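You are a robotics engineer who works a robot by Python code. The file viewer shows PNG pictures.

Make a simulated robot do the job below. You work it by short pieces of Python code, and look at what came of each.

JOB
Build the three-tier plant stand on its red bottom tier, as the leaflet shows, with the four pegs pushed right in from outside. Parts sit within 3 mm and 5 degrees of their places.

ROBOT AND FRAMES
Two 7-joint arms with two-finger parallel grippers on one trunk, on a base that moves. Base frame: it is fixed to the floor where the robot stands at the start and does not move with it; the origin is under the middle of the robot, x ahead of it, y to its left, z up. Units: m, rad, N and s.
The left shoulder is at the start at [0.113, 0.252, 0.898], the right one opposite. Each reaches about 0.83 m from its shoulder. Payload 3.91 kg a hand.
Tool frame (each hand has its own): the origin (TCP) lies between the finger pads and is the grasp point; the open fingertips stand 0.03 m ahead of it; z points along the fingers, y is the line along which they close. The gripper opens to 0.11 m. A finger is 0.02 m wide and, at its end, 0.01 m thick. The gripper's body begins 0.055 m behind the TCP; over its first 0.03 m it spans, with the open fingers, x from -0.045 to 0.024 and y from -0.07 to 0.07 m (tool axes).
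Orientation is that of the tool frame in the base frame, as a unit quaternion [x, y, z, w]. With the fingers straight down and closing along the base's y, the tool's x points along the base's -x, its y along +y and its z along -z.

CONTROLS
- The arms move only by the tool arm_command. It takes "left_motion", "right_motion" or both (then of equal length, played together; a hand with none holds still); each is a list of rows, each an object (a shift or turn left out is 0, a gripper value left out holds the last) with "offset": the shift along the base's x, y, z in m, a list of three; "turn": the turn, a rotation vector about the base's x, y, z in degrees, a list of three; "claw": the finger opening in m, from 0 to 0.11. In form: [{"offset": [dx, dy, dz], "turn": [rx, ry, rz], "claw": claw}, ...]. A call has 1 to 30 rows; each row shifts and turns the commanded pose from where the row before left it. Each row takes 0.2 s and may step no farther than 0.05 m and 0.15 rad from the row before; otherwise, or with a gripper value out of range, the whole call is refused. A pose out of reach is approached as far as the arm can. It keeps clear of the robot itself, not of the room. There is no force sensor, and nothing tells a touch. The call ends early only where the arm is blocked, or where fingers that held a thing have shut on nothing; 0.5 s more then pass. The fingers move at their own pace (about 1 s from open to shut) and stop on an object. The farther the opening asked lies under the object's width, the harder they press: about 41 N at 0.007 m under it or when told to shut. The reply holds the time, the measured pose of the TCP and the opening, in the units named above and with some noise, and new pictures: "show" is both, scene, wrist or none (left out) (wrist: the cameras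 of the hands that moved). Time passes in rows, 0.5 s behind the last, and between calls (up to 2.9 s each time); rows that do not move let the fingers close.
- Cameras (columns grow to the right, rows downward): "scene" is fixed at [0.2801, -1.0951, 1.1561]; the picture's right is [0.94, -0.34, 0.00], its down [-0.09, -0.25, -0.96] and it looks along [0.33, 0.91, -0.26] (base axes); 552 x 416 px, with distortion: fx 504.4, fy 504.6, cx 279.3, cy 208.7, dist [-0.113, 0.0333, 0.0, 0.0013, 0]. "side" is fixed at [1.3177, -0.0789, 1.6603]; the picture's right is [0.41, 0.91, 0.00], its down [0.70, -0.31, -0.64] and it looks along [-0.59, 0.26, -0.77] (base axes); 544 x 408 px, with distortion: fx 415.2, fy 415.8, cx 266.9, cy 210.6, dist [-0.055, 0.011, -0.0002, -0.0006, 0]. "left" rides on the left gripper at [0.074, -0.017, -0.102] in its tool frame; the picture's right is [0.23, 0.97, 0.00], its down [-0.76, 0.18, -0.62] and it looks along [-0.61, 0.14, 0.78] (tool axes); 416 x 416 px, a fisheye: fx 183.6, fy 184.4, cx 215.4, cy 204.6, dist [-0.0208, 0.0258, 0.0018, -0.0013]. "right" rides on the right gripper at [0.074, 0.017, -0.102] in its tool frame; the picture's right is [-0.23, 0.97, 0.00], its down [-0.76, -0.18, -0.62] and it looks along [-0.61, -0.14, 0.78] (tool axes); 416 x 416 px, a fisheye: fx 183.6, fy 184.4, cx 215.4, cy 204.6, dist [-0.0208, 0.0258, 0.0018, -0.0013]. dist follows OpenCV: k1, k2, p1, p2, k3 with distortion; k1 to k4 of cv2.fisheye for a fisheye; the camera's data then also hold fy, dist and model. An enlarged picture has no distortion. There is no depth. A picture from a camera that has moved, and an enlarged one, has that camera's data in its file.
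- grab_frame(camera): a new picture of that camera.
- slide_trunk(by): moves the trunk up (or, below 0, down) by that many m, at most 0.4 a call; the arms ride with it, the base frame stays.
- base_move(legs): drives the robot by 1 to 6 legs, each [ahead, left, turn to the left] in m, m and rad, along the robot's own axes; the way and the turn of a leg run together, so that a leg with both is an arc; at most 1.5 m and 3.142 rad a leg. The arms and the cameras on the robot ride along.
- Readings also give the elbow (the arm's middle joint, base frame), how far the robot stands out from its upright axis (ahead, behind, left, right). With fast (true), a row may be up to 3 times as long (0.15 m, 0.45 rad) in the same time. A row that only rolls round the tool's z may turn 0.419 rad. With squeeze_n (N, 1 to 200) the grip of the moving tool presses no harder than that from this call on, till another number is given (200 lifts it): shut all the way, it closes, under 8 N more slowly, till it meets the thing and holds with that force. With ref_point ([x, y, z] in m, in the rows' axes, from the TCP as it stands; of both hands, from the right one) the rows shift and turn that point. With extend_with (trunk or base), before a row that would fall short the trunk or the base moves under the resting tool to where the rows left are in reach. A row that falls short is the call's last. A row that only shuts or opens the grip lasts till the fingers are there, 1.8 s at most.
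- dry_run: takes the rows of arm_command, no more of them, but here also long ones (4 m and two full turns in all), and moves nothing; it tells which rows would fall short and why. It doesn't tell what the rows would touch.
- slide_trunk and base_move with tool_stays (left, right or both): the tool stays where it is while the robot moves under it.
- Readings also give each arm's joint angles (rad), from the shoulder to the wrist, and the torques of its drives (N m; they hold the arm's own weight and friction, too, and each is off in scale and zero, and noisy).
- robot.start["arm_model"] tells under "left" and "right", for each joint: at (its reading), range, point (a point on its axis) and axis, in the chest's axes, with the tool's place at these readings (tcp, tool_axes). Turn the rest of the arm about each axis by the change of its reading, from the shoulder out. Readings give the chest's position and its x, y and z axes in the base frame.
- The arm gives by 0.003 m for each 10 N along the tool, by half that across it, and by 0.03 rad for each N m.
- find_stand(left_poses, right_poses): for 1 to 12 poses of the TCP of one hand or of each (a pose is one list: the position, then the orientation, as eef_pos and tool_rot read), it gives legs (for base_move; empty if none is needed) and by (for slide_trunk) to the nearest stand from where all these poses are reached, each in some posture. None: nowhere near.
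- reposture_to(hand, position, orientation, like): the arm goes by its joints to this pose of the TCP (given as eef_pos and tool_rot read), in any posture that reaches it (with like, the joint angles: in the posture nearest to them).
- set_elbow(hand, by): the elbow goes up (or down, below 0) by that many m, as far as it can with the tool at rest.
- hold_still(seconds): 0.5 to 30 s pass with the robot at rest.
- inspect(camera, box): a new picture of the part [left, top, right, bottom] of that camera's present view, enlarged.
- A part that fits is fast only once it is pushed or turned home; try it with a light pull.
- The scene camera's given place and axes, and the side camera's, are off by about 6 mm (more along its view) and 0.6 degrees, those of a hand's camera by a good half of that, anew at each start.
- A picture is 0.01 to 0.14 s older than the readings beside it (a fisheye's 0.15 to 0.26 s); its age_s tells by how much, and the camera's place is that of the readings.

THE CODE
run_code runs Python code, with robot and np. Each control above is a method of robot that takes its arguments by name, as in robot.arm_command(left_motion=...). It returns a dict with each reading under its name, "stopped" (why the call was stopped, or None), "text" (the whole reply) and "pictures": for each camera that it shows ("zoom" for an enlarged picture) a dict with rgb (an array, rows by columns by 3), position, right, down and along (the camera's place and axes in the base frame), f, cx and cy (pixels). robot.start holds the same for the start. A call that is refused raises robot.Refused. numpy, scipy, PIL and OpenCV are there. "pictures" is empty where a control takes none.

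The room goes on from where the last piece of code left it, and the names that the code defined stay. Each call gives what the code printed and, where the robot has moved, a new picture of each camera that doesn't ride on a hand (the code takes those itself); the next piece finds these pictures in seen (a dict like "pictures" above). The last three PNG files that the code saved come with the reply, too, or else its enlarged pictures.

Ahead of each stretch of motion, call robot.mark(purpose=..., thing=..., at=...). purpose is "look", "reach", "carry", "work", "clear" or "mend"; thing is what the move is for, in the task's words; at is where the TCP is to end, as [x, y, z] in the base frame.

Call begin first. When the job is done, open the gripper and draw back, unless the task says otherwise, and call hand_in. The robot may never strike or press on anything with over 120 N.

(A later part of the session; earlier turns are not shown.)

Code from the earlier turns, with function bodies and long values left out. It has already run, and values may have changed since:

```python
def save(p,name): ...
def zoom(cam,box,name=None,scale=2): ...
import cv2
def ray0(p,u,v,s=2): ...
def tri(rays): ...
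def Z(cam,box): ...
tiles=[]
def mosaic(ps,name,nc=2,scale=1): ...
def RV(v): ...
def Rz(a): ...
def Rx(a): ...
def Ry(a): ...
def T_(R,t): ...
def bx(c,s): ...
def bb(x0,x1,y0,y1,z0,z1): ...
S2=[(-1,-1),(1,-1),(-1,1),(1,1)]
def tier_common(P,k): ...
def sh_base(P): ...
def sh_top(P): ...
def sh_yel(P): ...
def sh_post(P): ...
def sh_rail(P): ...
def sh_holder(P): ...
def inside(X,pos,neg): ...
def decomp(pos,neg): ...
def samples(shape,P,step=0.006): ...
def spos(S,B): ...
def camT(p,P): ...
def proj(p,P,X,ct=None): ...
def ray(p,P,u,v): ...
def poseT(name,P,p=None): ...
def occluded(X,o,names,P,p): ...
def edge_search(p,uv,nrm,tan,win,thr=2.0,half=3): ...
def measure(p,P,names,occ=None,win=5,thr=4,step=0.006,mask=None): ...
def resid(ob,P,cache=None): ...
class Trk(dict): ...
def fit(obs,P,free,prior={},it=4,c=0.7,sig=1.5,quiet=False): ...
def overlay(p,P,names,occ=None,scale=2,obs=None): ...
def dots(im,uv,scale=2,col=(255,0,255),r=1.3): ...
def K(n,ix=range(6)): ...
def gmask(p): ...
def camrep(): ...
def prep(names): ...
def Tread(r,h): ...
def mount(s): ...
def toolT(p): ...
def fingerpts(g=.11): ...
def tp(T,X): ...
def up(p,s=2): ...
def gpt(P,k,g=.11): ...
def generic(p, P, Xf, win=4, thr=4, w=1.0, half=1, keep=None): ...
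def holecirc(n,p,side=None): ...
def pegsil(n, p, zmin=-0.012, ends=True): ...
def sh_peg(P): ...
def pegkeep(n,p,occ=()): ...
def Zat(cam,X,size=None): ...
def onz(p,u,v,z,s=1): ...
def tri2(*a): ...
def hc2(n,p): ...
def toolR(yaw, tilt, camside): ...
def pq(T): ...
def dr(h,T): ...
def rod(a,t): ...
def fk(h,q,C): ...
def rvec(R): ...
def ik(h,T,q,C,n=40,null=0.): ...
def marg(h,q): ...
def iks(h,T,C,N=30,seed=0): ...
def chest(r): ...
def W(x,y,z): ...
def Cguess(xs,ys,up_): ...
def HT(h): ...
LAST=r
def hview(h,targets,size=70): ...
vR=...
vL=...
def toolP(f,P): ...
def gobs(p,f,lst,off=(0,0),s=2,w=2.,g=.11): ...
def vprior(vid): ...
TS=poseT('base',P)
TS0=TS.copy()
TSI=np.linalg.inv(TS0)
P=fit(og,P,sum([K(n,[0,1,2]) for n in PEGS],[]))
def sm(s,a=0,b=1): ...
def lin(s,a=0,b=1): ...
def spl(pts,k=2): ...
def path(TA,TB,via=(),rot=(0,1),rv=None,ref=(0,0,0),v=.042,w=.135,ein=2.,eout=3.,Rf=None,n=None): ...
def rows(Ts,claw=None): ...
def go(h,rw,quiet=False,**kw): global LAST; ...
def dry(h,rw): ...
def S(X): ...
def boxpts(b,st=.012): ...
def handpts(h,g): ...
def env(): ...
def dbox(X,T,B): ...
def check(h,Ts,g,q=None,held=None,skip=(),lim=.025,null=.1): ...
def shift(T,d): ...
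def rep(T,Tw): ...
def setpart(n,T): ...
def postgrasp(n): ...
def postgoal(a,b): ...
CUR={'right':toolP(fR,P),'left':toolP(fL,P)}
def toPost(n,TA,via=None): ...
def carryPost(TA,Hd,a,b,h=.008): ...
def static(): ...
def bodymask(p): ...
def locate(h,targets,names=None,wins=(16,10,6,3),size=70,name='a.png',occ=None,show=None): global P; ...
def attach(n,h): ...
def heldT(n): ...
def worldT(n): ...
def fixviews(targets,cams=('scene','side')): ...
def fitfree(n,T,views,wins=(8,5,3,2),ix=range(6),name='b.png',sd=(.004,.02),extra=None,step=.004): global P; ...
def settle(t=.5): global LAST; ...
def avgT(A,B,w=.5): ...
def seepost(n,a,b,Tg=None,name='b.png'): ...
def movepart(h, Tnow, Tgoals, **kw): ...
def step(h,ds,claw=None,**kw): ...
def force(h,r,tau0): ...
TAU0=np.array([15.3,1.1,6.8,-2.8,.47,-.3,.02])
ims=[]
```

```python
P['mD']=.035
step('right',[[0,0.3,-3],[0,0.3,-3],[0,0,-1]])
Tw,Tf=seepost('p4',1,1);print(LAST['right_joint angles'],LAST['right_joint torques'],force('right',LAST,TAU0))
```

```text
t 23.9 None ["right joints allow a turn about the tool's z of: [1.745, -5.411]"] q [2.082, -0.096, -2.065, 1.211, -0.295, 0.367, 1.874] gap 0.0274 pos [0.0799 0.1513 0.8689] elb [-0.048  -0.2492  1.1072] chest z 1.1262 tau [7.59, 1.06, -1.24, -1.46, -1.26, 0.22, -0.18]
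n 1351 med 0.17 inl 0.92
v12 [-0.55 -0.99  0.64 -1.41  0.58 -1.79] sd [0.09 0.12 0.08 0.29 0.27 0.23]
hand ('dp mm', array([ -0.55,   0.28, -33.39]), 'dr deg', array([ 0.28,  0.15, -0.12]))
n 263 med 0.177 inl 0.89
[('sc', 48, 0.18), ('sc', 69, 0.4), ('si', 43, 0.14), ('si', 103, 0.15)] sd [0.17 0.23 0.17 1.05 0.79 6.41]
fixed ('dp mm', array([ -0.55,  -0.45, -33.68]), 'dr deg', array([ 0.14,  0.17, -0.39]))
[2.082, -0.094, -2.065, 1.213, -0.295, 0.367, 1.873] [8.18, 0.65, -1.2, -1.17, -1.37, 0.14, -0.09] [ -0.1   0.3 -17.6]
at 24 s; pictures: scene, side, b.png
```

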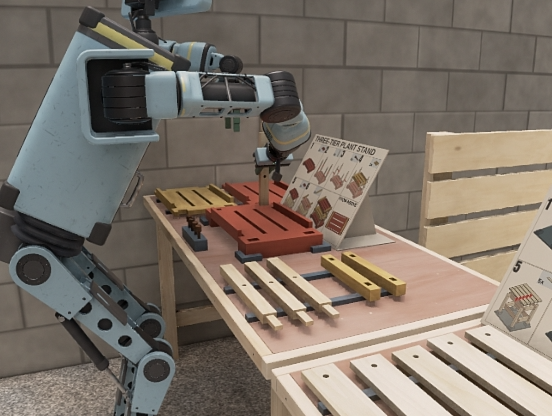

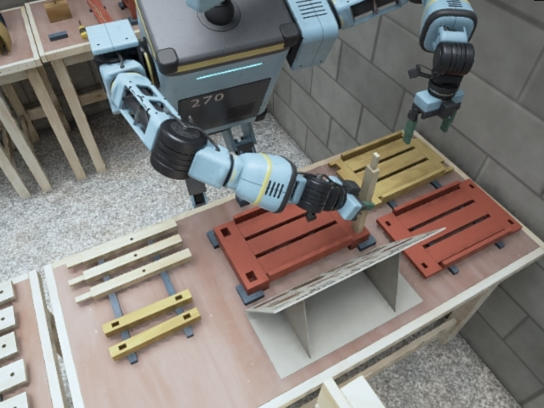

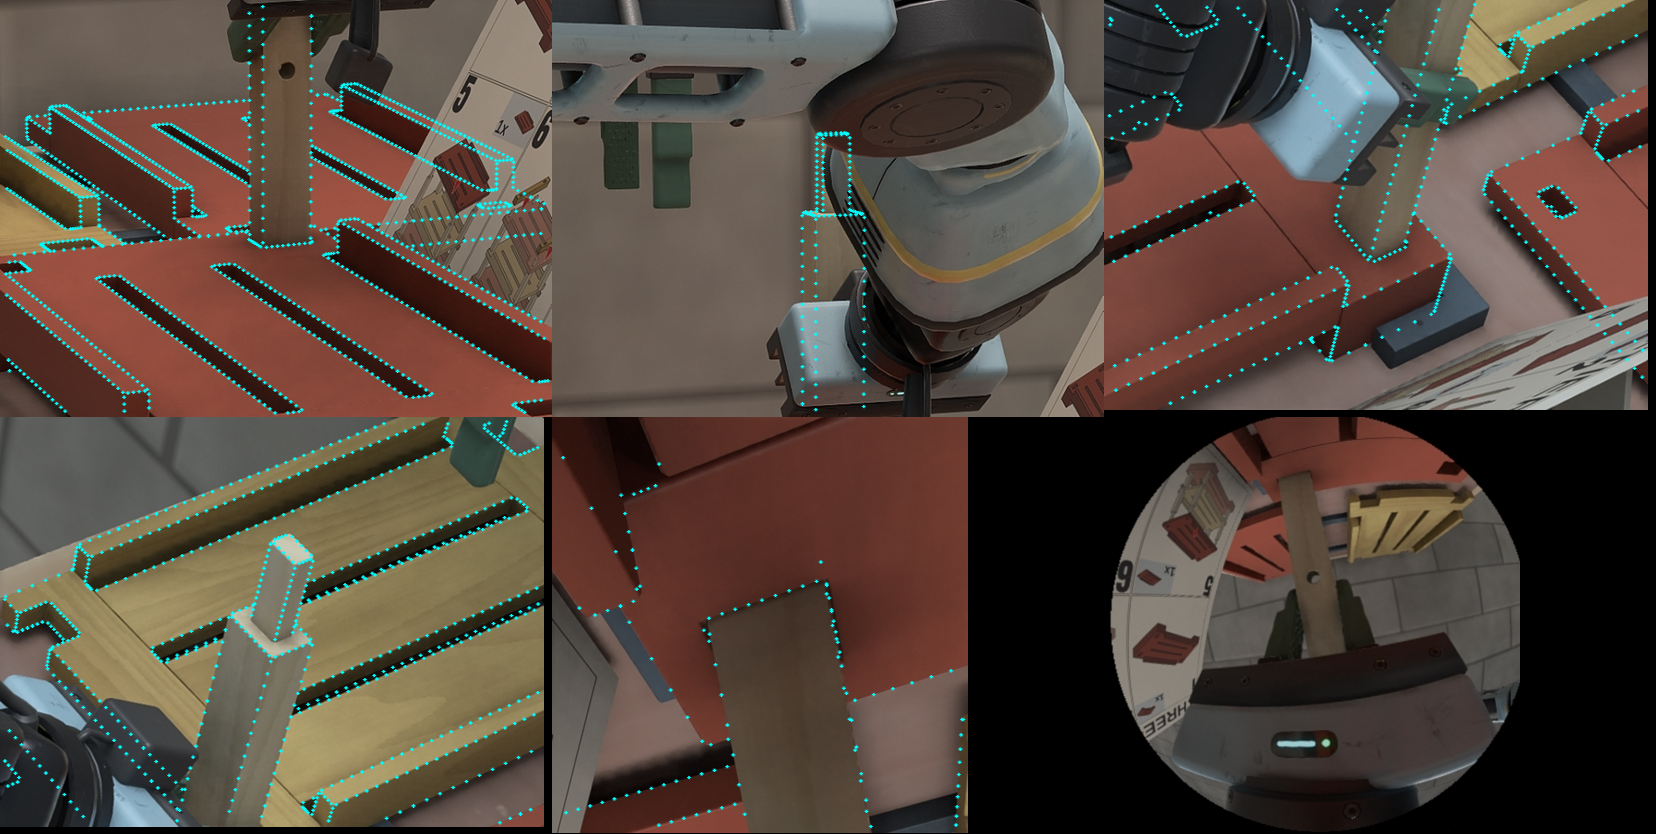

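```python
step('right',[[0,0.7,-5],[0,0.7,-5]])
Tw,Tf=seepost('p4',1,1);print(LAST['right_joint torques'],force('right',LAST,TAU0))
step('right',[[0,-1,10],[0,-1,10],[0,0,3.5]])
Tw,Tf=seepost('p4',1,1);print(LAST['right_joint torques'],force('right',LAST,TAU0))
```

```text
t 25.2 None ["right joints allow a turn about the tool's z of: [1.745, -5.411]"] q [2.054, -0.094, -2.049, 1.194, -0.297, 0.368, 1.852] gap 0.0274 pos [0.0805 0.1541 0.8655] elb [-0.0515 -0.25    1.0978] chest z 1.1257 tau [4.08, 1.71, -6.22, -1.23, -2.73, 0.44, -0.19]
n 1281 med 0.192 inl 0.97
v13 [-0.13 -1.28  0.51 -0.48  2.69 -0.57] sd [0.09 0.12 0.08 0.29 0.28 0.22]
hand ('dp mm', array([ -0.28,   4.64, -37.39]), 'dr deg', array([ 1.27,  0.22, -0.16]))
n 244 med 0.142 inl 0.89
[('sc', 46, 0.12), ('sc', 63, 0.38), ('si', 32, 0.1), ('si', 103, 0.11)] sd [0.17 0.25 0.17 1.15 0.83 7.14]
fixed ('dp mm', array([ -0.48,  -0.21, -33.54]), 'dr deg', array([-0.37,  0.34, -0.5 ]))
[4.15, 1.46, -6.33, -1.28, -2.66, 0.39, -0.15] [  1.   -0.1 -28.3]
t 26.5 None ["right joints allow a turn about the tool's z of: [1.745, -5.411]"] q [2.089, -0.091, -2.063, 1.225, -0.291, 0.361, 1.873] gap 0.0272 pos [0.0793 0.1528 0.872 ] elb [-0.0517 -0.2555  1.1082] chest z 1.1259 tau [15.05, 2.05, 6.44, -3.46, 0.23, -0.12, -0.06]
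n 1367 med 0.177 inl 0.92
v14 [ 0.23  0.24  0.96 -2.17  0.02 -1.76] sd [0.09 0.13 0.08 0.3  0.27 0.23]
hand ('dp mm', array([ -0.9 ,   1.62, -30.74]), 'dr deg', array([ 0.48,  0.2 , -0.01]))
n 262 med 0.149 inl 0.9
[('sc', 50, 0.21), ('sc', 75, 0.56), ('si', 37, 0.08), ('si', 100, 0.1)] sd [0.16 0.22 0.16 1.04 0.76 6.96]
fixed ('dp mm', array([ -0.43,  -0.39, -27.03]), 'dr deg', array([-0.17,  0.06, -0.26]))
[15.52, 1.92, 6.46, -2.73, 0.14, -0.17, 0.01] [-0.7 -2.5  0.7]
at 27 s; pictures: scene, side, b.png
```

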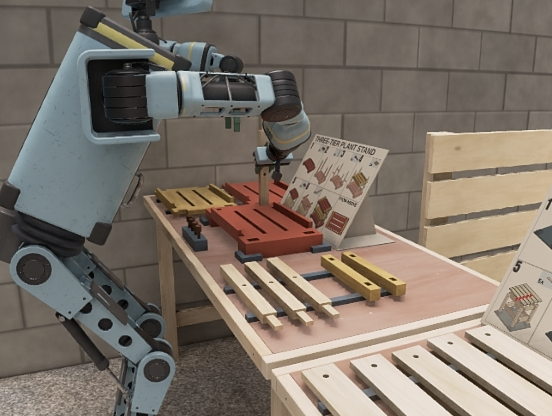

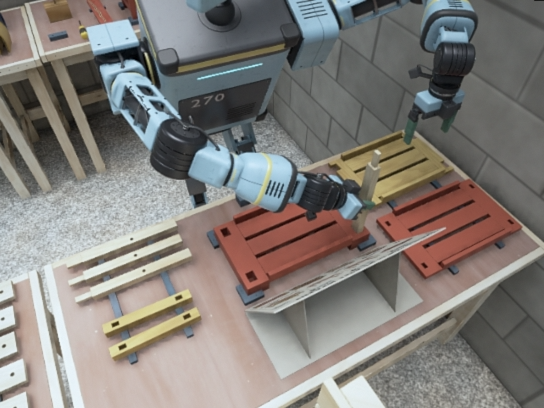

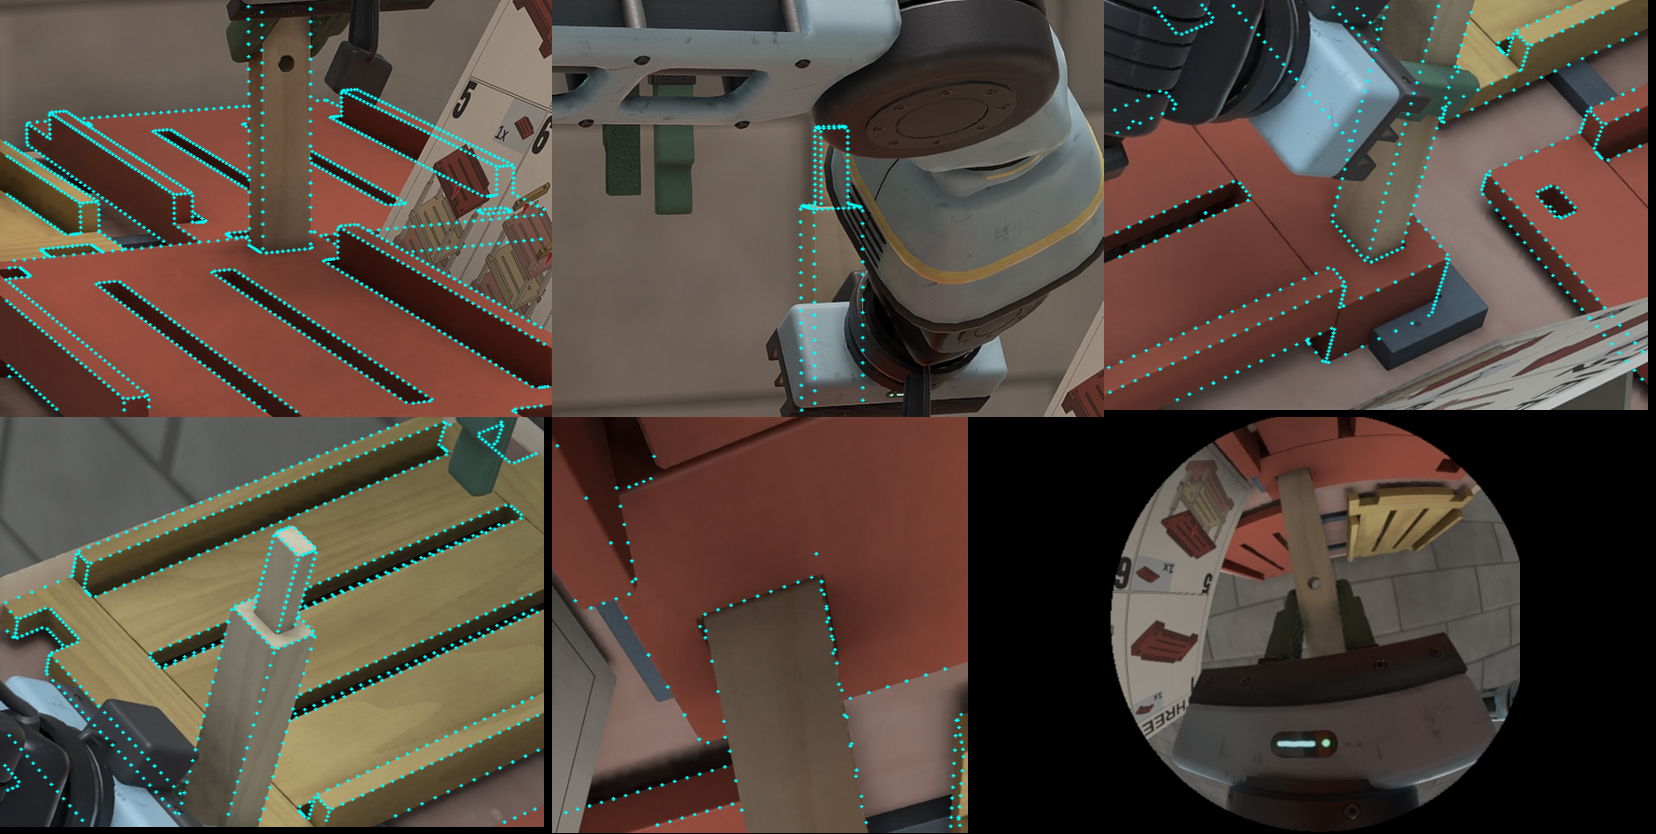

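```python
P['mD']=.0336
step('right',[[.3,0,-4.5],[0,0,-3],[0,0,-2]])
print(force('right',LAST,TAU0))
setpart('p4',postgoal(1,1))
def backToPost(n,TA):
    G=postgrasp(n);s0=S(TA[:3,3]);s1=S(G[:3,3])
    return path(TA,G,via=[W(s0[0],s0[1]-.10,s0[2]+.03),W(s1[0],s1[1]-.02,s0[2]+.04),W(s1[0],s1[1]-.02,s1[2]+.07)],rot=(.12,.72),rv=-TA[:3,2],w=.146,eout=4),G
Ts,G=backToPost('p3',CUR['right']);check('right',Ts,.046);print(dry('right',rows(Ts)))
print([np.round(S(T[:3,3]),3) for T in Ts[-6:]])
```

```text
t 27.8 None ["right joints allow a turn about the tool's z of: [1.745, -5.411]"] q [2.072, -0.093, -2.063, 1.215, -0.295, 0.36, 1.862] gap 0.0272 pos [0.0796 0.1532 0.8654] elb [-0.0515 -0.2532  1.1013] chest z 1.1261 tau [13.27, 1.01, 4.32, -2.63, -0.21, 0.13, -0.01]
[ 0.2 -0.  -5.3]
31 rows; margin 0.31 (0, 2) err 0.0 q [ 1.6   1.35 -1.74  1.72 -1.03  0.89 -1.67] elbow [-0.32 -0.61  1.07] {('fing', 'p4'): (8.0, 1), ('body', 'p4'): (21.3, 0), ('fing', 'p2'): (5.9, 31), ('fing', 'p3'): (8.9, 31), ('fing', 'table'): (4.7, 31), ('body', 'p3'): (22.1, 31)}
every row is in reach
[array([-0.074, -0.453,  0.857]), array([-0.074, -0.453,  0.834]), array([-0.074, -0.448,  0.793]), array([-0.074, -0.441,  0.763]), array([-0.074, -0.436,  0.743]), array([-0.074, -0.434,  0.733])]
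at 28 s; pictures: scene, side
```

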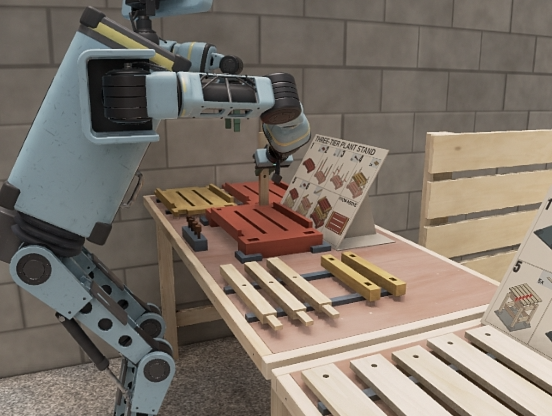

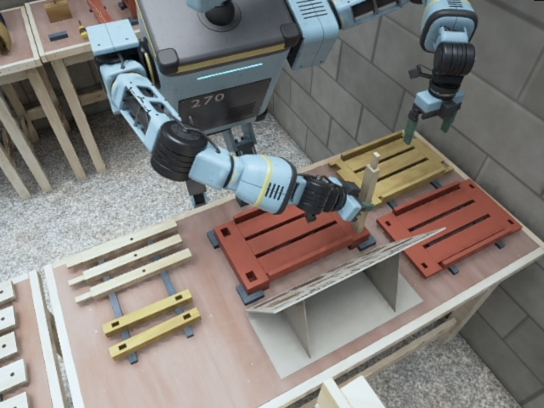

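```python
def backToPost(n,TA):
    G=shift(postgrasp(n),[0,0,.001]);s0=S(TA[:3,3]);s1=S(G[:3,3])
    return path(TA,G,via=[W(s0[0],s0[1]-.10,s0[2]+.03),W(s1[0],s1[1]-.02,s0[2]+.04),W(s1[0],s1[1]-.02,s1[2]+.07)],rot=(.1,.76),rv=-TA[:3,2],w=.147,eout=4),G
Ts,G=backToPost('p3',CUR['right']);check('right',Ts,.046)
robot.mark(purpose='clear',thing='post',at=CUR['right'][:3,3].tolist())
go('right',[dict(claw=.046)])
robot.mark(purpose='reach',thing='post',at=G[:3,3].tolist())
r=go('right',rows(Ts));CUR['right']=G
e=rep(Tread(r,'right'),G);print(e)
assert abs(e[1]).max()<5
go('right',[dict(claw=0)])
def seegrip(n):
    x=S(poseT(n,P)[:3,3])[0]
    vs,f=locate('right',[W(x,-.3,.72),W(x,-.39,.72),W(x-.08,-.3,.72),W(x-.07,-.38,.72),W(.07,-.35,.73),W(.06,-.45,.73),W(-.08,-.2,.72)],names=[m for m in static() if m!=n],name=None)
    T=fitfree(n,poseT(n,P),vs[:2],wins=(25,15,8,3),ix=[0,1,5],name='a.png');print('post moved',rep(T,poseT(n,P)));setpart(n,T)
    print('hand',rep(CUR['right'],G))
seegrip('p3')
def seestand(n,a,b,name='b.png'):
    g=postgoal(a,b);fv=fixviews([tp(g,[0,0,z]) for z in(.07,.17,.27)])
    T=fitfree(n,poseT(n,P),fv,wins=(10,6,3,2),name=name);setpart(n,T);print(n,rep(T,g),'tip',np.round((S(tp(T,[0,0,.311]))-S(tp(g,[0,0,.311])))*1000,2))
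seestand('p4',1,1)
```

```text
30 rows; margin 0.31 (0, 2) err 0.0 q [ 1.61  1.35 -1.74  1.73 -1.03  0.89 -1.66] elbow [-0.32 -0.61  1.07] {('fing', 'p4'): (8.0, 1), ('body', 'p4'): (21.3, 0), ('fing', 'p2'): (5.9, 30), ('fing', 'p3'): (8.9, 30), ('fing', 'table'): (5.7, 30), ('body', 'p3'): (23.1, 30)}
t 28.4 None ["right joints allow a turn about the tool's z of: [1.745, -5.411]"] q [2.072, -0.094, -2.068, 1.211, -0.295, 0.363, 1.864] gap 0.0463 pos [0.0804 0.1525 0.8622] elb [-0.0532 -0.2501  1.103 ] chest z 1.126 tau [15.24, -0.31, 6.41, -2.39, 0.48, -0.2, 0.05]
t 34.8 None ["right joints allow a turn about the tool's z of: [4.887, -1.222]"] q [1.801, 1.344, -1.972, 1.723, -0.956, 0.848, -1.712] gap 0.0463 pos [-0.0752 -0.435   0.7357] elb [-0.3119 -0.6082  1.0798] chest z 1.127 tau [7.77, 4.73, 5.37, 1.5, 0.48, -0.01, 0.05]
('dp mm', array([-1.15, -1.49,  1.23]), 'dr deg', array([ 0.77,  0.01, -0.13]))
t 35.6 None ["right joints allow a turn about the tool's z of: [4.887, -1.222]"] q [1.799, 1.346, -1.972, 1.723, -0.958, 0.848, -1.712] gap 0.0274 pos [-0.0752 -0.4351  0.7358] elb [-0.3119 -0.6082  1.0798] chest z 1.1269 tau [7.42, 4.45, 5.97, 1.16, 0.42, -0.03, 0.07]
n 476 med 0.177 inl 0.98
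v15 [-0.55 -0.03  1.2  -2.36  0.71 -0.81] sd [0.12 0.14 0.07 0.59 0.42 0.49]
n 64 med 0.416 inl 0.75
[('ri', 45, 0.4), ('ri', 19, 0.72)] sd [0.11 0.14 1.2 ]
post moved ('dp mm', array([-0.55, -0.15,  0.  ]), 'dr deg', array([ 0.  ,  0.  , -0.12]))
hand ('dp mm', array([-0.84, -1.27,  0.09]), 'dr deg', array([ 0.59, -0.01, -0.1 ]))
n 421 med 0.162 inl 0.95
[('sc', 4, 0.52), ('sc', 34, 0.43), ('sc', 67, 0.35), ('si', 71, 0.12), ('si', 132, 0.11), ('si', 113, 0.16)] sd [0.43 0.42 0.12 1.6  1.6  4.81]
p4 ('dp mm', array([ 0.54, -1.3 , -0.03]), 'dr deg', array([-0.21, -0.2 , -0.11])) tip [-0.55 -0.16 -0.04]
at 36 s; pictures: scene, side, a.png, b.png
```

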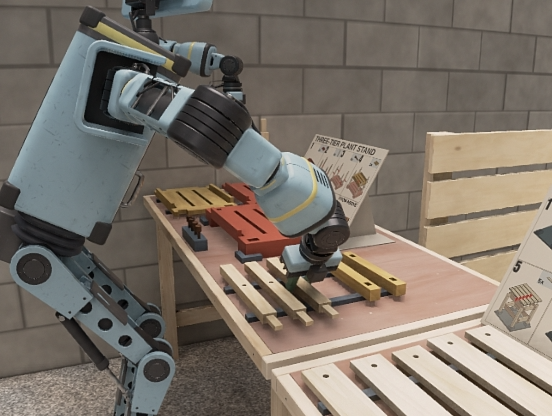

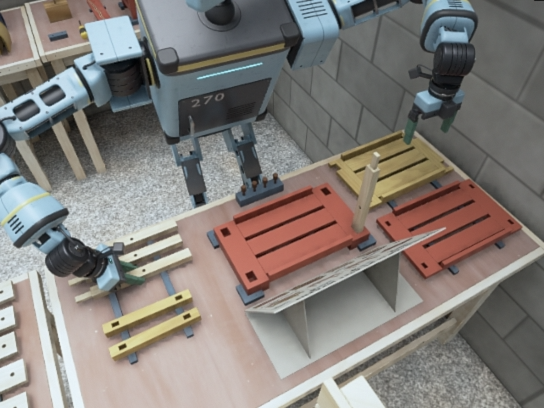

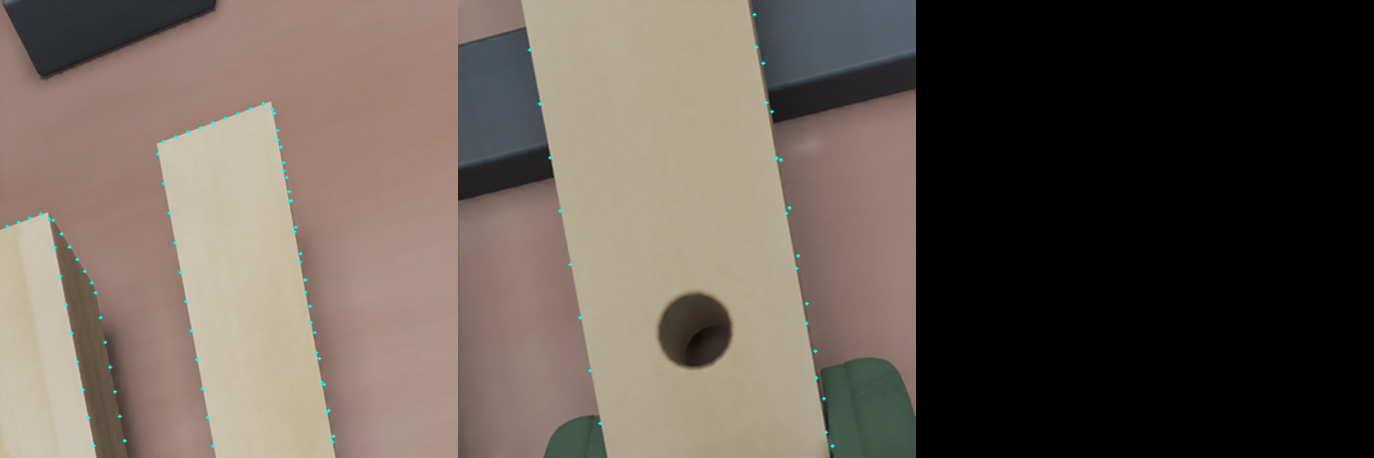

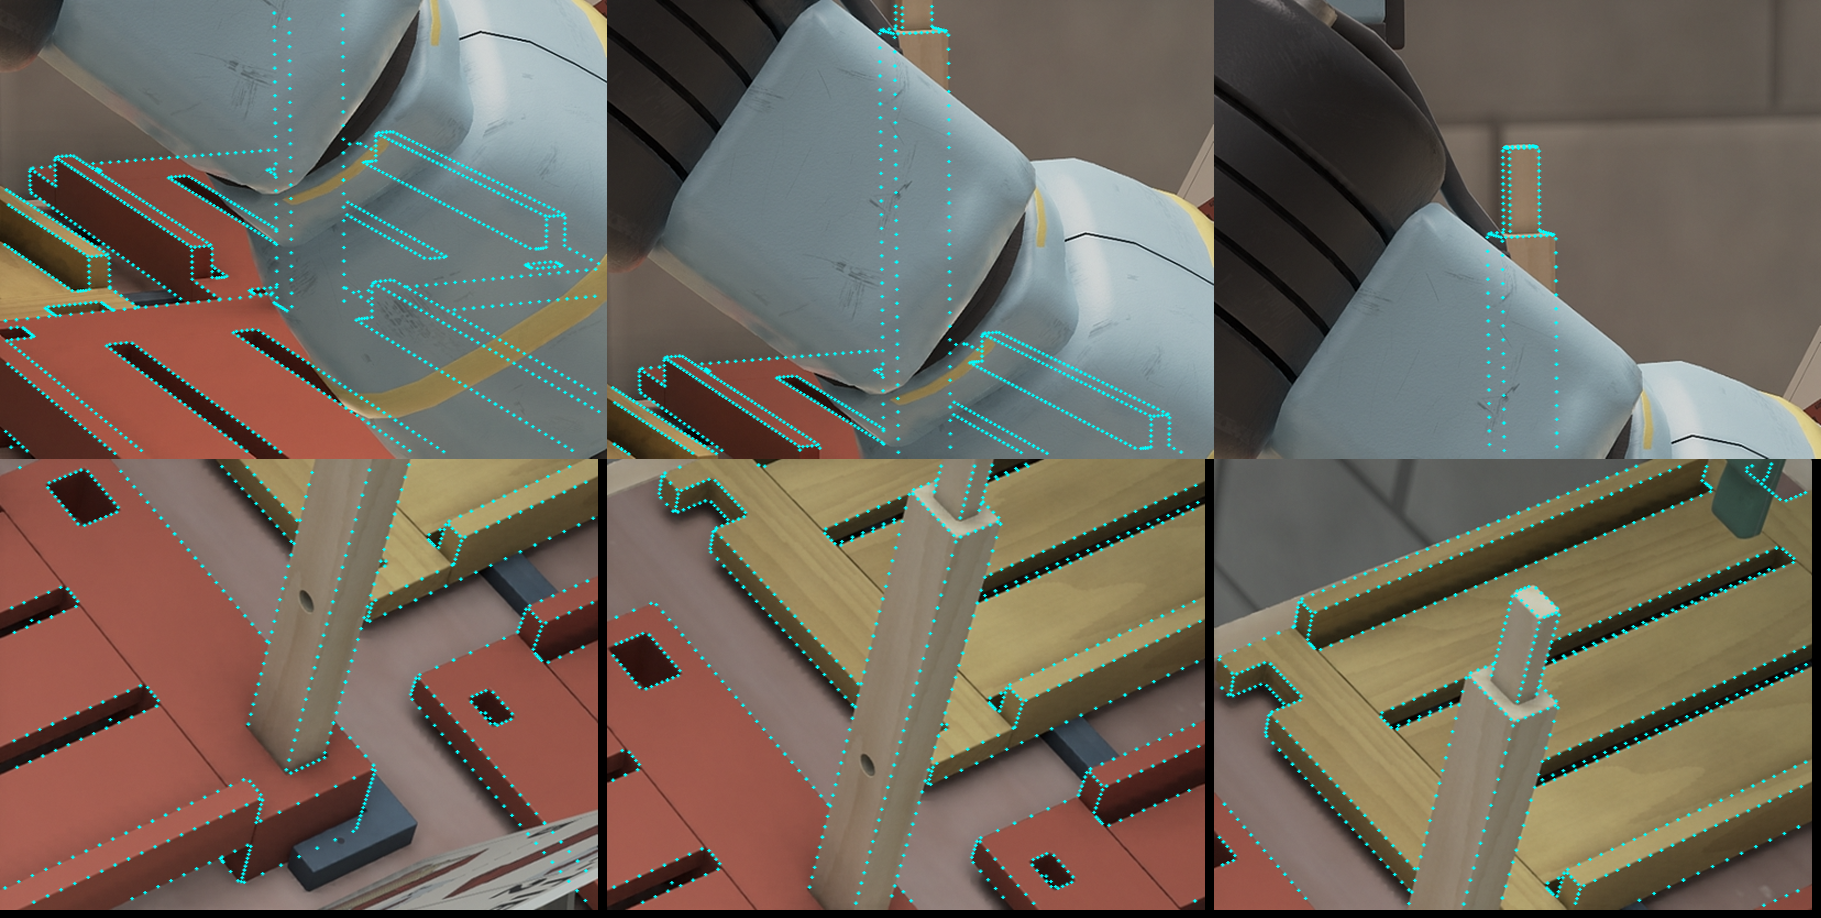

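```python
Hd=attach('p3','right');CUR['right']=avgT(CUR['right'],G)
Ts=carryPost(CUR['right'],Hd,-1,1,h=.005);check('right',Ts,.028,held=('p3',Hd));print(dry('right',rows(Ts+[shift(Ts[-1],[0,0,-.045])])))
```

```text
28 rows; margin 0.16 (24, 7) err 0.0001 q [ 2.49 -0.17 -2.24  1.89 -0.65 -0.21  2.59] elbow [-0.07 -0.23  1.23] {('fing', 'p2'): (14.5, 0), ('fing', 'table'): (5.8, 0), ('held', 'table'): (10.7, 0), ('held', 'base'): (5.0, 28)}
every row is in reach
at 36 s; pictures: scene, side
```

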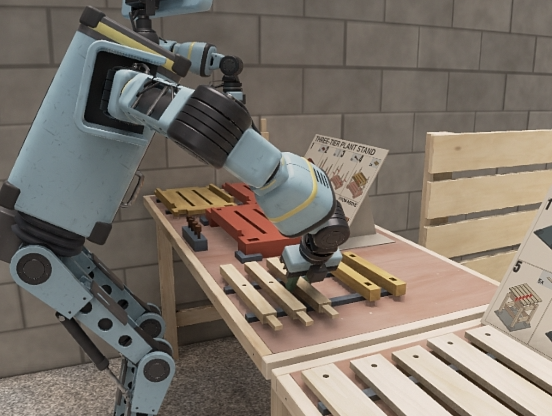

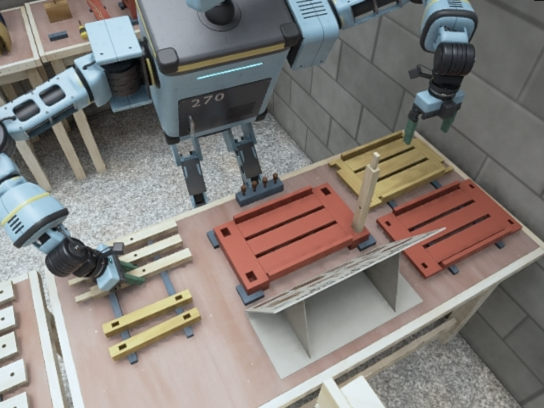

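```python
robot.mark(purpose='carry',thing='post',at=Ts[-1][:3,3].tolist())
go('right',rows(Ts));AIM=Ts[-1]
Tw,Tf=seepost('p3',-1,1);TAU0=np.array(LAST['right_joint torques']);print(rep(CUR['right'],AIM))
```

```text
t 41.6 None ["right joints allow a turn about the tool's z of: [3.316, -0.524]"] q [2.452, -0.129, -2.19, 1.897, -0.368, -0.173, 2.274] gap 0.0274 pos [-0.0787  0.1486  0.9116] elb [-0.0683 -0.2418  1.222 ] chest z 1.126 tau [12.31, 3.93, 6.18, -3.05, -0.12, -0.57, 0.02]
n 1525 med 0.198 inl 0.97
v16 [ 0.42 -1.27  0.81  0.29  0.39  0.21] sd [0.13 0.13 0.06 0.31 0.28 0.3 ]
hand ('dp mm', array([ 0.19, -1.32,  6.39]), 'dr deg', array([-0.23, -0.11, -0.17]))
n 302 med 0.173 inl 0.97
[('sc', 66, 0.17), ('sc', 69, 0.27), ('si', 71, 0.15), ('si', 96, 0.16)] sd [0.13 0.15 0.12 0.75 0.63 5.84]
fixed ('dp mm', array([ 0.12, -1.72,  5.7 ]), 'dr deg', array([-0.17, -0.06, -0.41]))
('dp mm', array([-0.15, -0.69,  1.45]), 'dr deg', array([-0.23, -0.11, -0.17]))
at 42 s; pictures: scene, side, b.png
```

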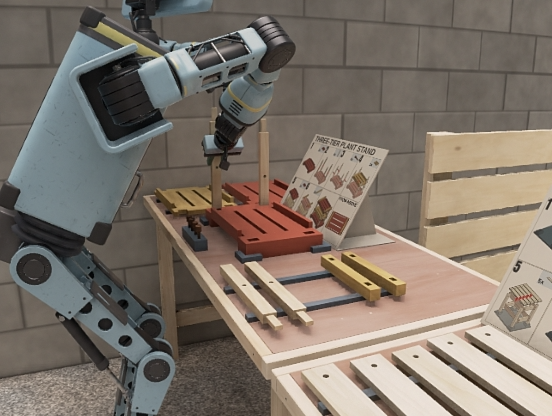

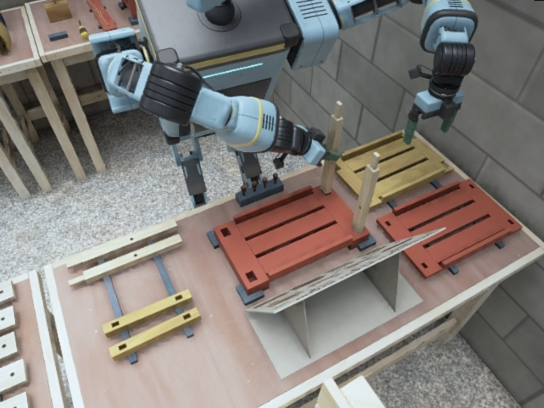

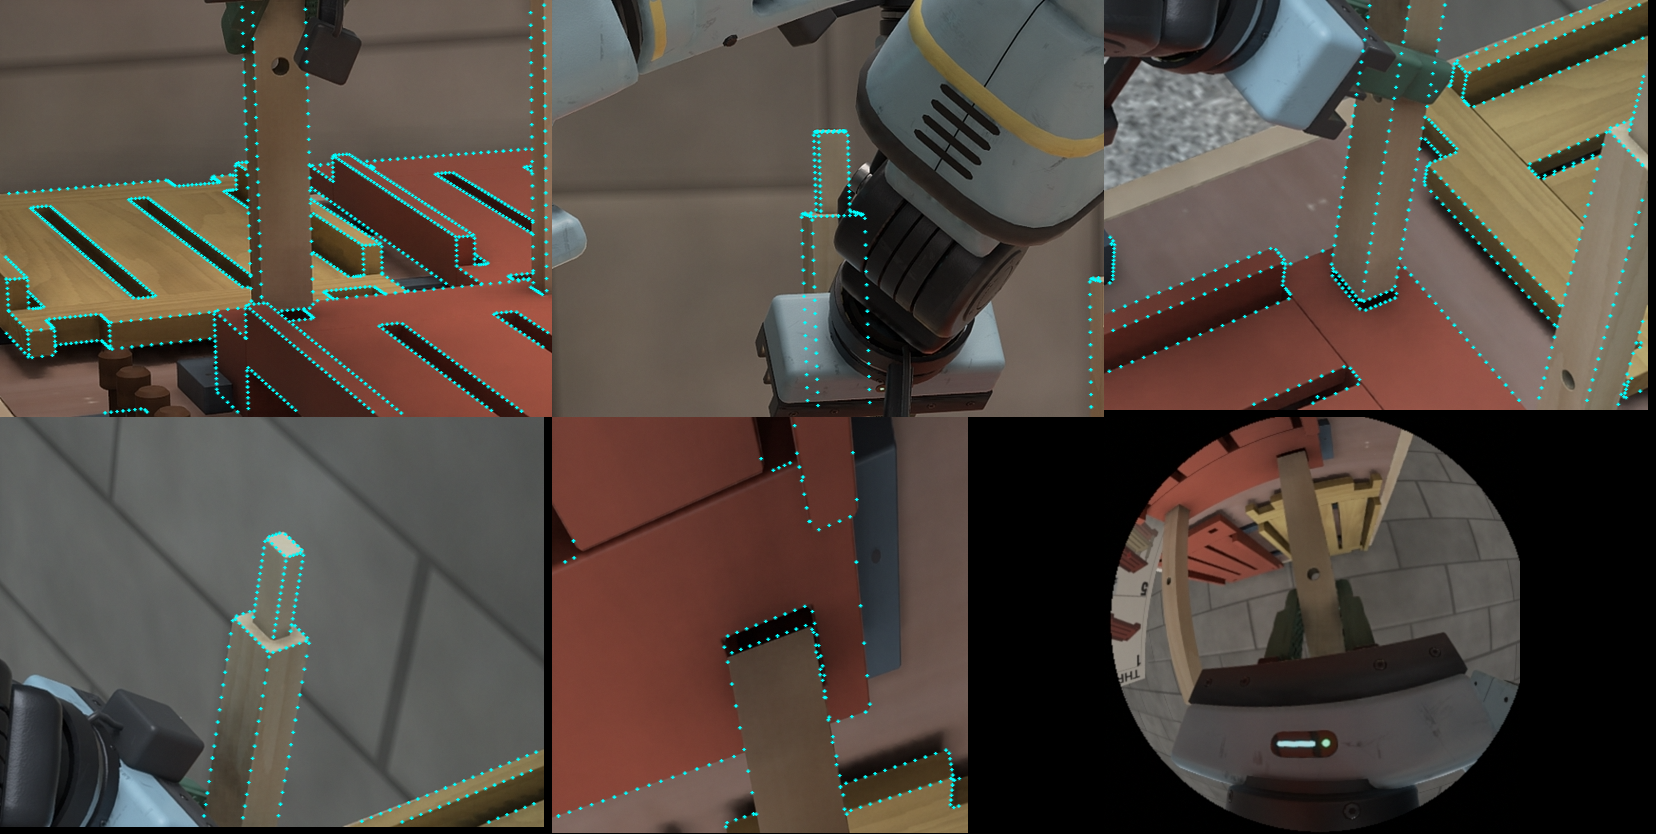

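```python
def insertpost(n,a,b,Tw,Tf):
    g=postgoal(a,b);g[2,3]=TS[2,3];e=(rep(Tw,g)[1]+rep(Tf,g)[1])/2
    robot.mark(purpose='work',thing='post',at=shift(CUR['right'],-e/1000-[0,0,P['mD']])[:3,3].tolist())
    z0=LAST['right_eef_pos'][2]
    r=step('right',[[-e[0],-e[1],-(e[2]-2.5)],[0,0,-3.5],[0,0,-6]])
    F=force('right',r,TAU0);dz=(z0-r['right_eef_pos'][2])*1000-e[2];print('entered',dz,F)
    assert dz>4 and F[2]>-5
    r=step('right',[[0,0,-8],[0,0,-11],[0,0,-7],[0,0,-5]])
    Tw,Tf=seepost(n,a,b);print(force('right',LAST,TAU0));return Tw,Tf
Tw,Tf=insertpost('p3',-1,1,Tw,Tf)
```

```text
t 43.0 None ["right joints allow a turn about the tool's z of: [3.491, -0.349]"] q [2.429, -0.15, -2.215, 1.88, -0.449, -0.192, 2.342] gap 0.0274 pos [-0.0801  0.1515  0.8997] elb [-0.0688 -0.2304  1.2162] chest z 1.1263 tau [12.56, 3.67, 5.93, -2.2, -0.05, -0.72, 0.01]
entered 6.055 [-0.9  0.2 -0.5]
t 44.1 None ["right joints allow a turn about the tool's z of: [3.491, -0.349]"] q [2.346, -0.157, -2.239, 1.841, -0.469, -0.206, 2.302] gap 0.0274 pos [-0.08    0.1511  0.8709] elb [-0.0614 -0.2301  1.1873] chest z 1.1263 tau [9.01, 1.89, 1.49, -0.95, 0.09, 0.38, -0.09]
n 1600 med 0.196 inl 0.95
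v17 [ 0.44 -1.11  0.77  1.36  1.2  -0.58] sd [0.11 0.11 0.07 0.26 0.27 0.27]
hand ('dp mm', array([  0.42,   0.89, -32.72]), 'dr deg', array([ 0.06,  0.11, -0.11]))
n 275 med 0.161 inl 0.96
[('sc', 44, 0.13), ('sc', 78, 0.29), ('si', 50, 0.11), ('si', 103, 0.15)] sd [0.17 0.21 0.12 0.97 0.78 6.28]
fixed ('dp mm', array([  0.49,   0.49, -33.65]), 'dr deg', array([-0.01,  0.08, -0.39]))
[ -0.3   3.1 -13.1]
at 45 s; pictures: scene, side, b.png
```

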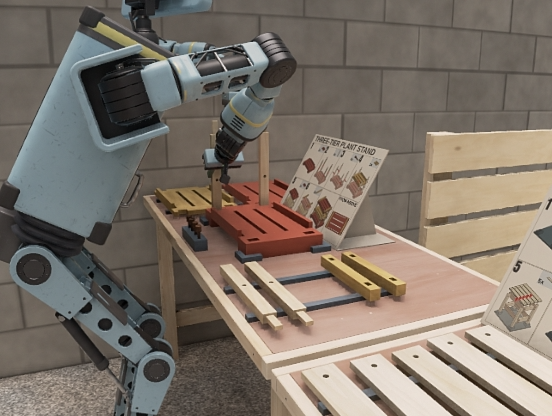

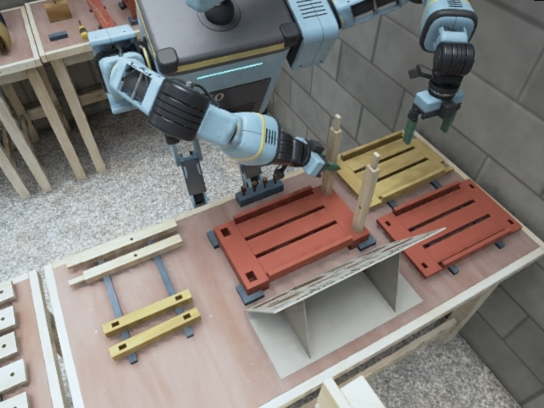

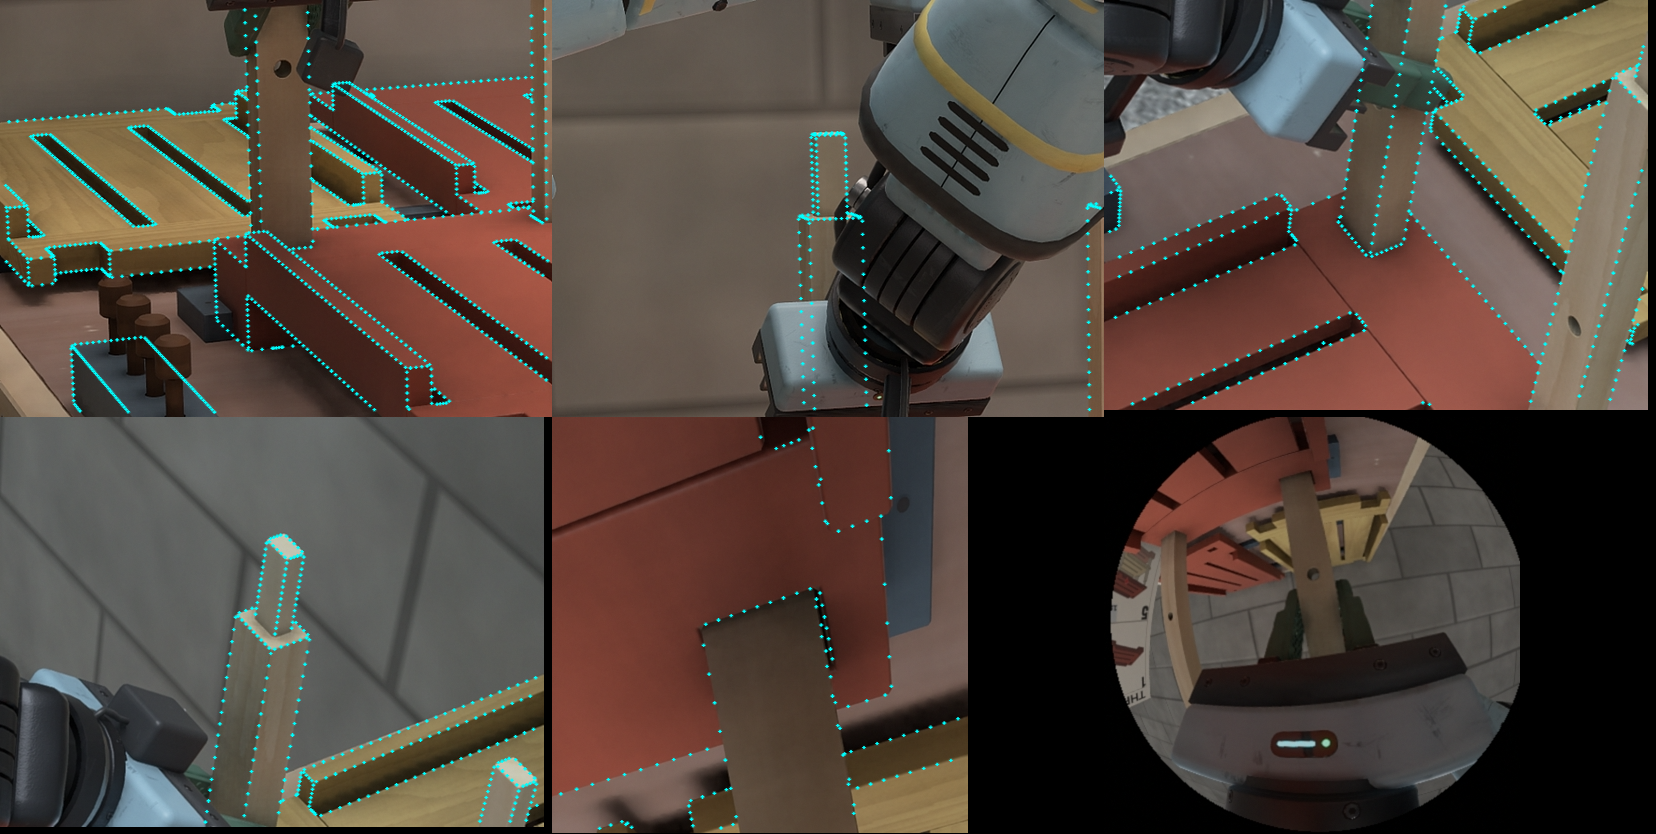

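```python
def releasepost(n,Tf,claw=.046,d=(0,0,3.5)):
    robot.mark(purpose='clear',thing='post',at=CUR['right'][:3,3].tolist())
    go('right',[dict(offset=(TS0[:3,:3]@np.array(d)/1000).tolist()),dict(claw=claw)]);setpart(n,Tf);CUR['right']=shift(CUR['right'],[0,0,-.001])
def fetchpost(n):
    global G
    Ts,G=backToPost(n,CUR['right']);check('right',Ts,.046);d=dry('right',rows(Ts));print(d);assert d.startswith('every')
    robot.mark(purpose='reach',thing='post',at=G[:3,3].tolist())
    r=go('right',rows(Ts));CUR['right']=G
    e=rep(Tread(r,'right'),G);print(e);assert abs(e[1]).max()<5
    go('right',[dict(claw=0)]);seegrip(n)
releasepost('p3',Tf,d=(0,-.4,3.5))
fetchpost('p2');seestand('p3',-1,1)
Hd=attach('p2','right');CUR['right']=avgT(CUR['right'],G)
Ts=carryPost(CUR['right'],Hd,1,-1,h=.005);check('right',Ts,.028,held=('p2',Hd),lim=.04);print(dry('right',rows(Ts+[shift(Ts[-1],[0,0,-.045])])))
```

```text
t 45.4 None ["right joints allow a turn about the tool's z of: [3.491, -0.349]"] q [2.347, -0.162, -2.244, 1.843, -0.464, -0.209, 2.299] gap 0.0464 pos [-0.0793  0.1508  0.87  ] elb [-0.0627 -0.2292  1.1872] chest z 1.1269 tau [12.01, 3.23, 5.88, -1.5, -0.08, -0.55, 0.01]
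30 rows; margin 0.22 (8, 4) err 0.0 q [ 1.72  1.49 -1.95  1.87 -1.04  0.81 -1.71] elbow [-0.36 -0.62  1.09] {('fing', 'p3'): (8.7, 1), ('body', 'p3'): (22.4, 0), ('fing', 'p1'): (5.9, 30), ('fing', 'p2'): (8.9, 30), ('fing', 'table'): (5.7, 30), ('body', 'p2'): (23.1, 30)}
every row is in reach
t 51.9 None ["right joints allow a turn about the tool's z of: [4.712, -1.222]"] q [1.93, 1.48, -2.171, 1.866, -1.012, 0.792, -1.737] gap 0.0464 pos [-0.1326 -0.4392  0.7358] elb [-0.3541 -0.618   1.0924] chest z 1.1266 tau [5.51, 2.14, 5.49, 1.41, 0.71, -0.03, -0.08]
('dp mm', array([-0.52,  0.28,  1.34]), 'dr deg', array([ 0.07, -0.24,  0.22]))
t 52.6 None ["right joints allow a turn about the tool's z of: [4.712, -1.222]"] q [1.93, 1.48, -2.171, 1.866, -1.012, 0.792, -1.737] gap 0.0275 pos [-0.1325 -0.4393  0.7357] elb [-0.3541 -0.618   1.0924] chest z 1.1265 tau [5.68, 2.6, 5.38, 1.73, 0.83, 0.12, -0.06]
n 96 med 0.201 inl 1.0
v18 [ 0.37  0.07  0.78  0.04  2.59 -0.8 ] sd [0.4  0.72 0.48 2.37 2.44 1.21]
n 66 med 0.26 inl 0.77
[('ri', 42, 0.25), ('ri', 24, 0.32)] sd [0.11 0.15 1.17]
post moved ('dp mm', array([-0.08, -0.21,  0.  ]), 'dr deg', array([0.  , 0.  , 0.05]))
hand ('dp mm', array([ 0.01, -1.16, -2.12]), 'dr deg', array([ 0.15, -0.14,  0.24]))
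n 343 med 0.147 inl 0.96
[('sc', 38, 0.19), ('sc', 32, 0.18), ('sc', 10, 0.93), ('si', 50, 0.12), ('si', 107, 0.12), ('si', 106, 0.16)] sd [0.17 0.19 0.23 1.12 1.26 6.17]
p3 ('dp mm', array([ 0.52,  0.61, -0.07]), 'dr deg', array([-0.02, -0.01, -0.03])) tip [ 0.45  0.7  -0.07]
27 rows; margin 0.43 (0, 3) err 0.0 q [ 2.01  0.81 -1.78  1.66 -0.69  0.79  1.85] elbow [-0.15 -0.52  1.1 ] {('fing', 'p1'): (14.9, 0), ('fing', 'table'): (4.6, 0), ('body', 'p1'): (34.0, 0), ('held', 'p1'): (29.7, 0), ('held', 'table'): (12.4, 0), ('held', 'base'): (5.0, 27)}
every row is in reach
at 53 s; pictures: scene, side, a.png, b.png
```

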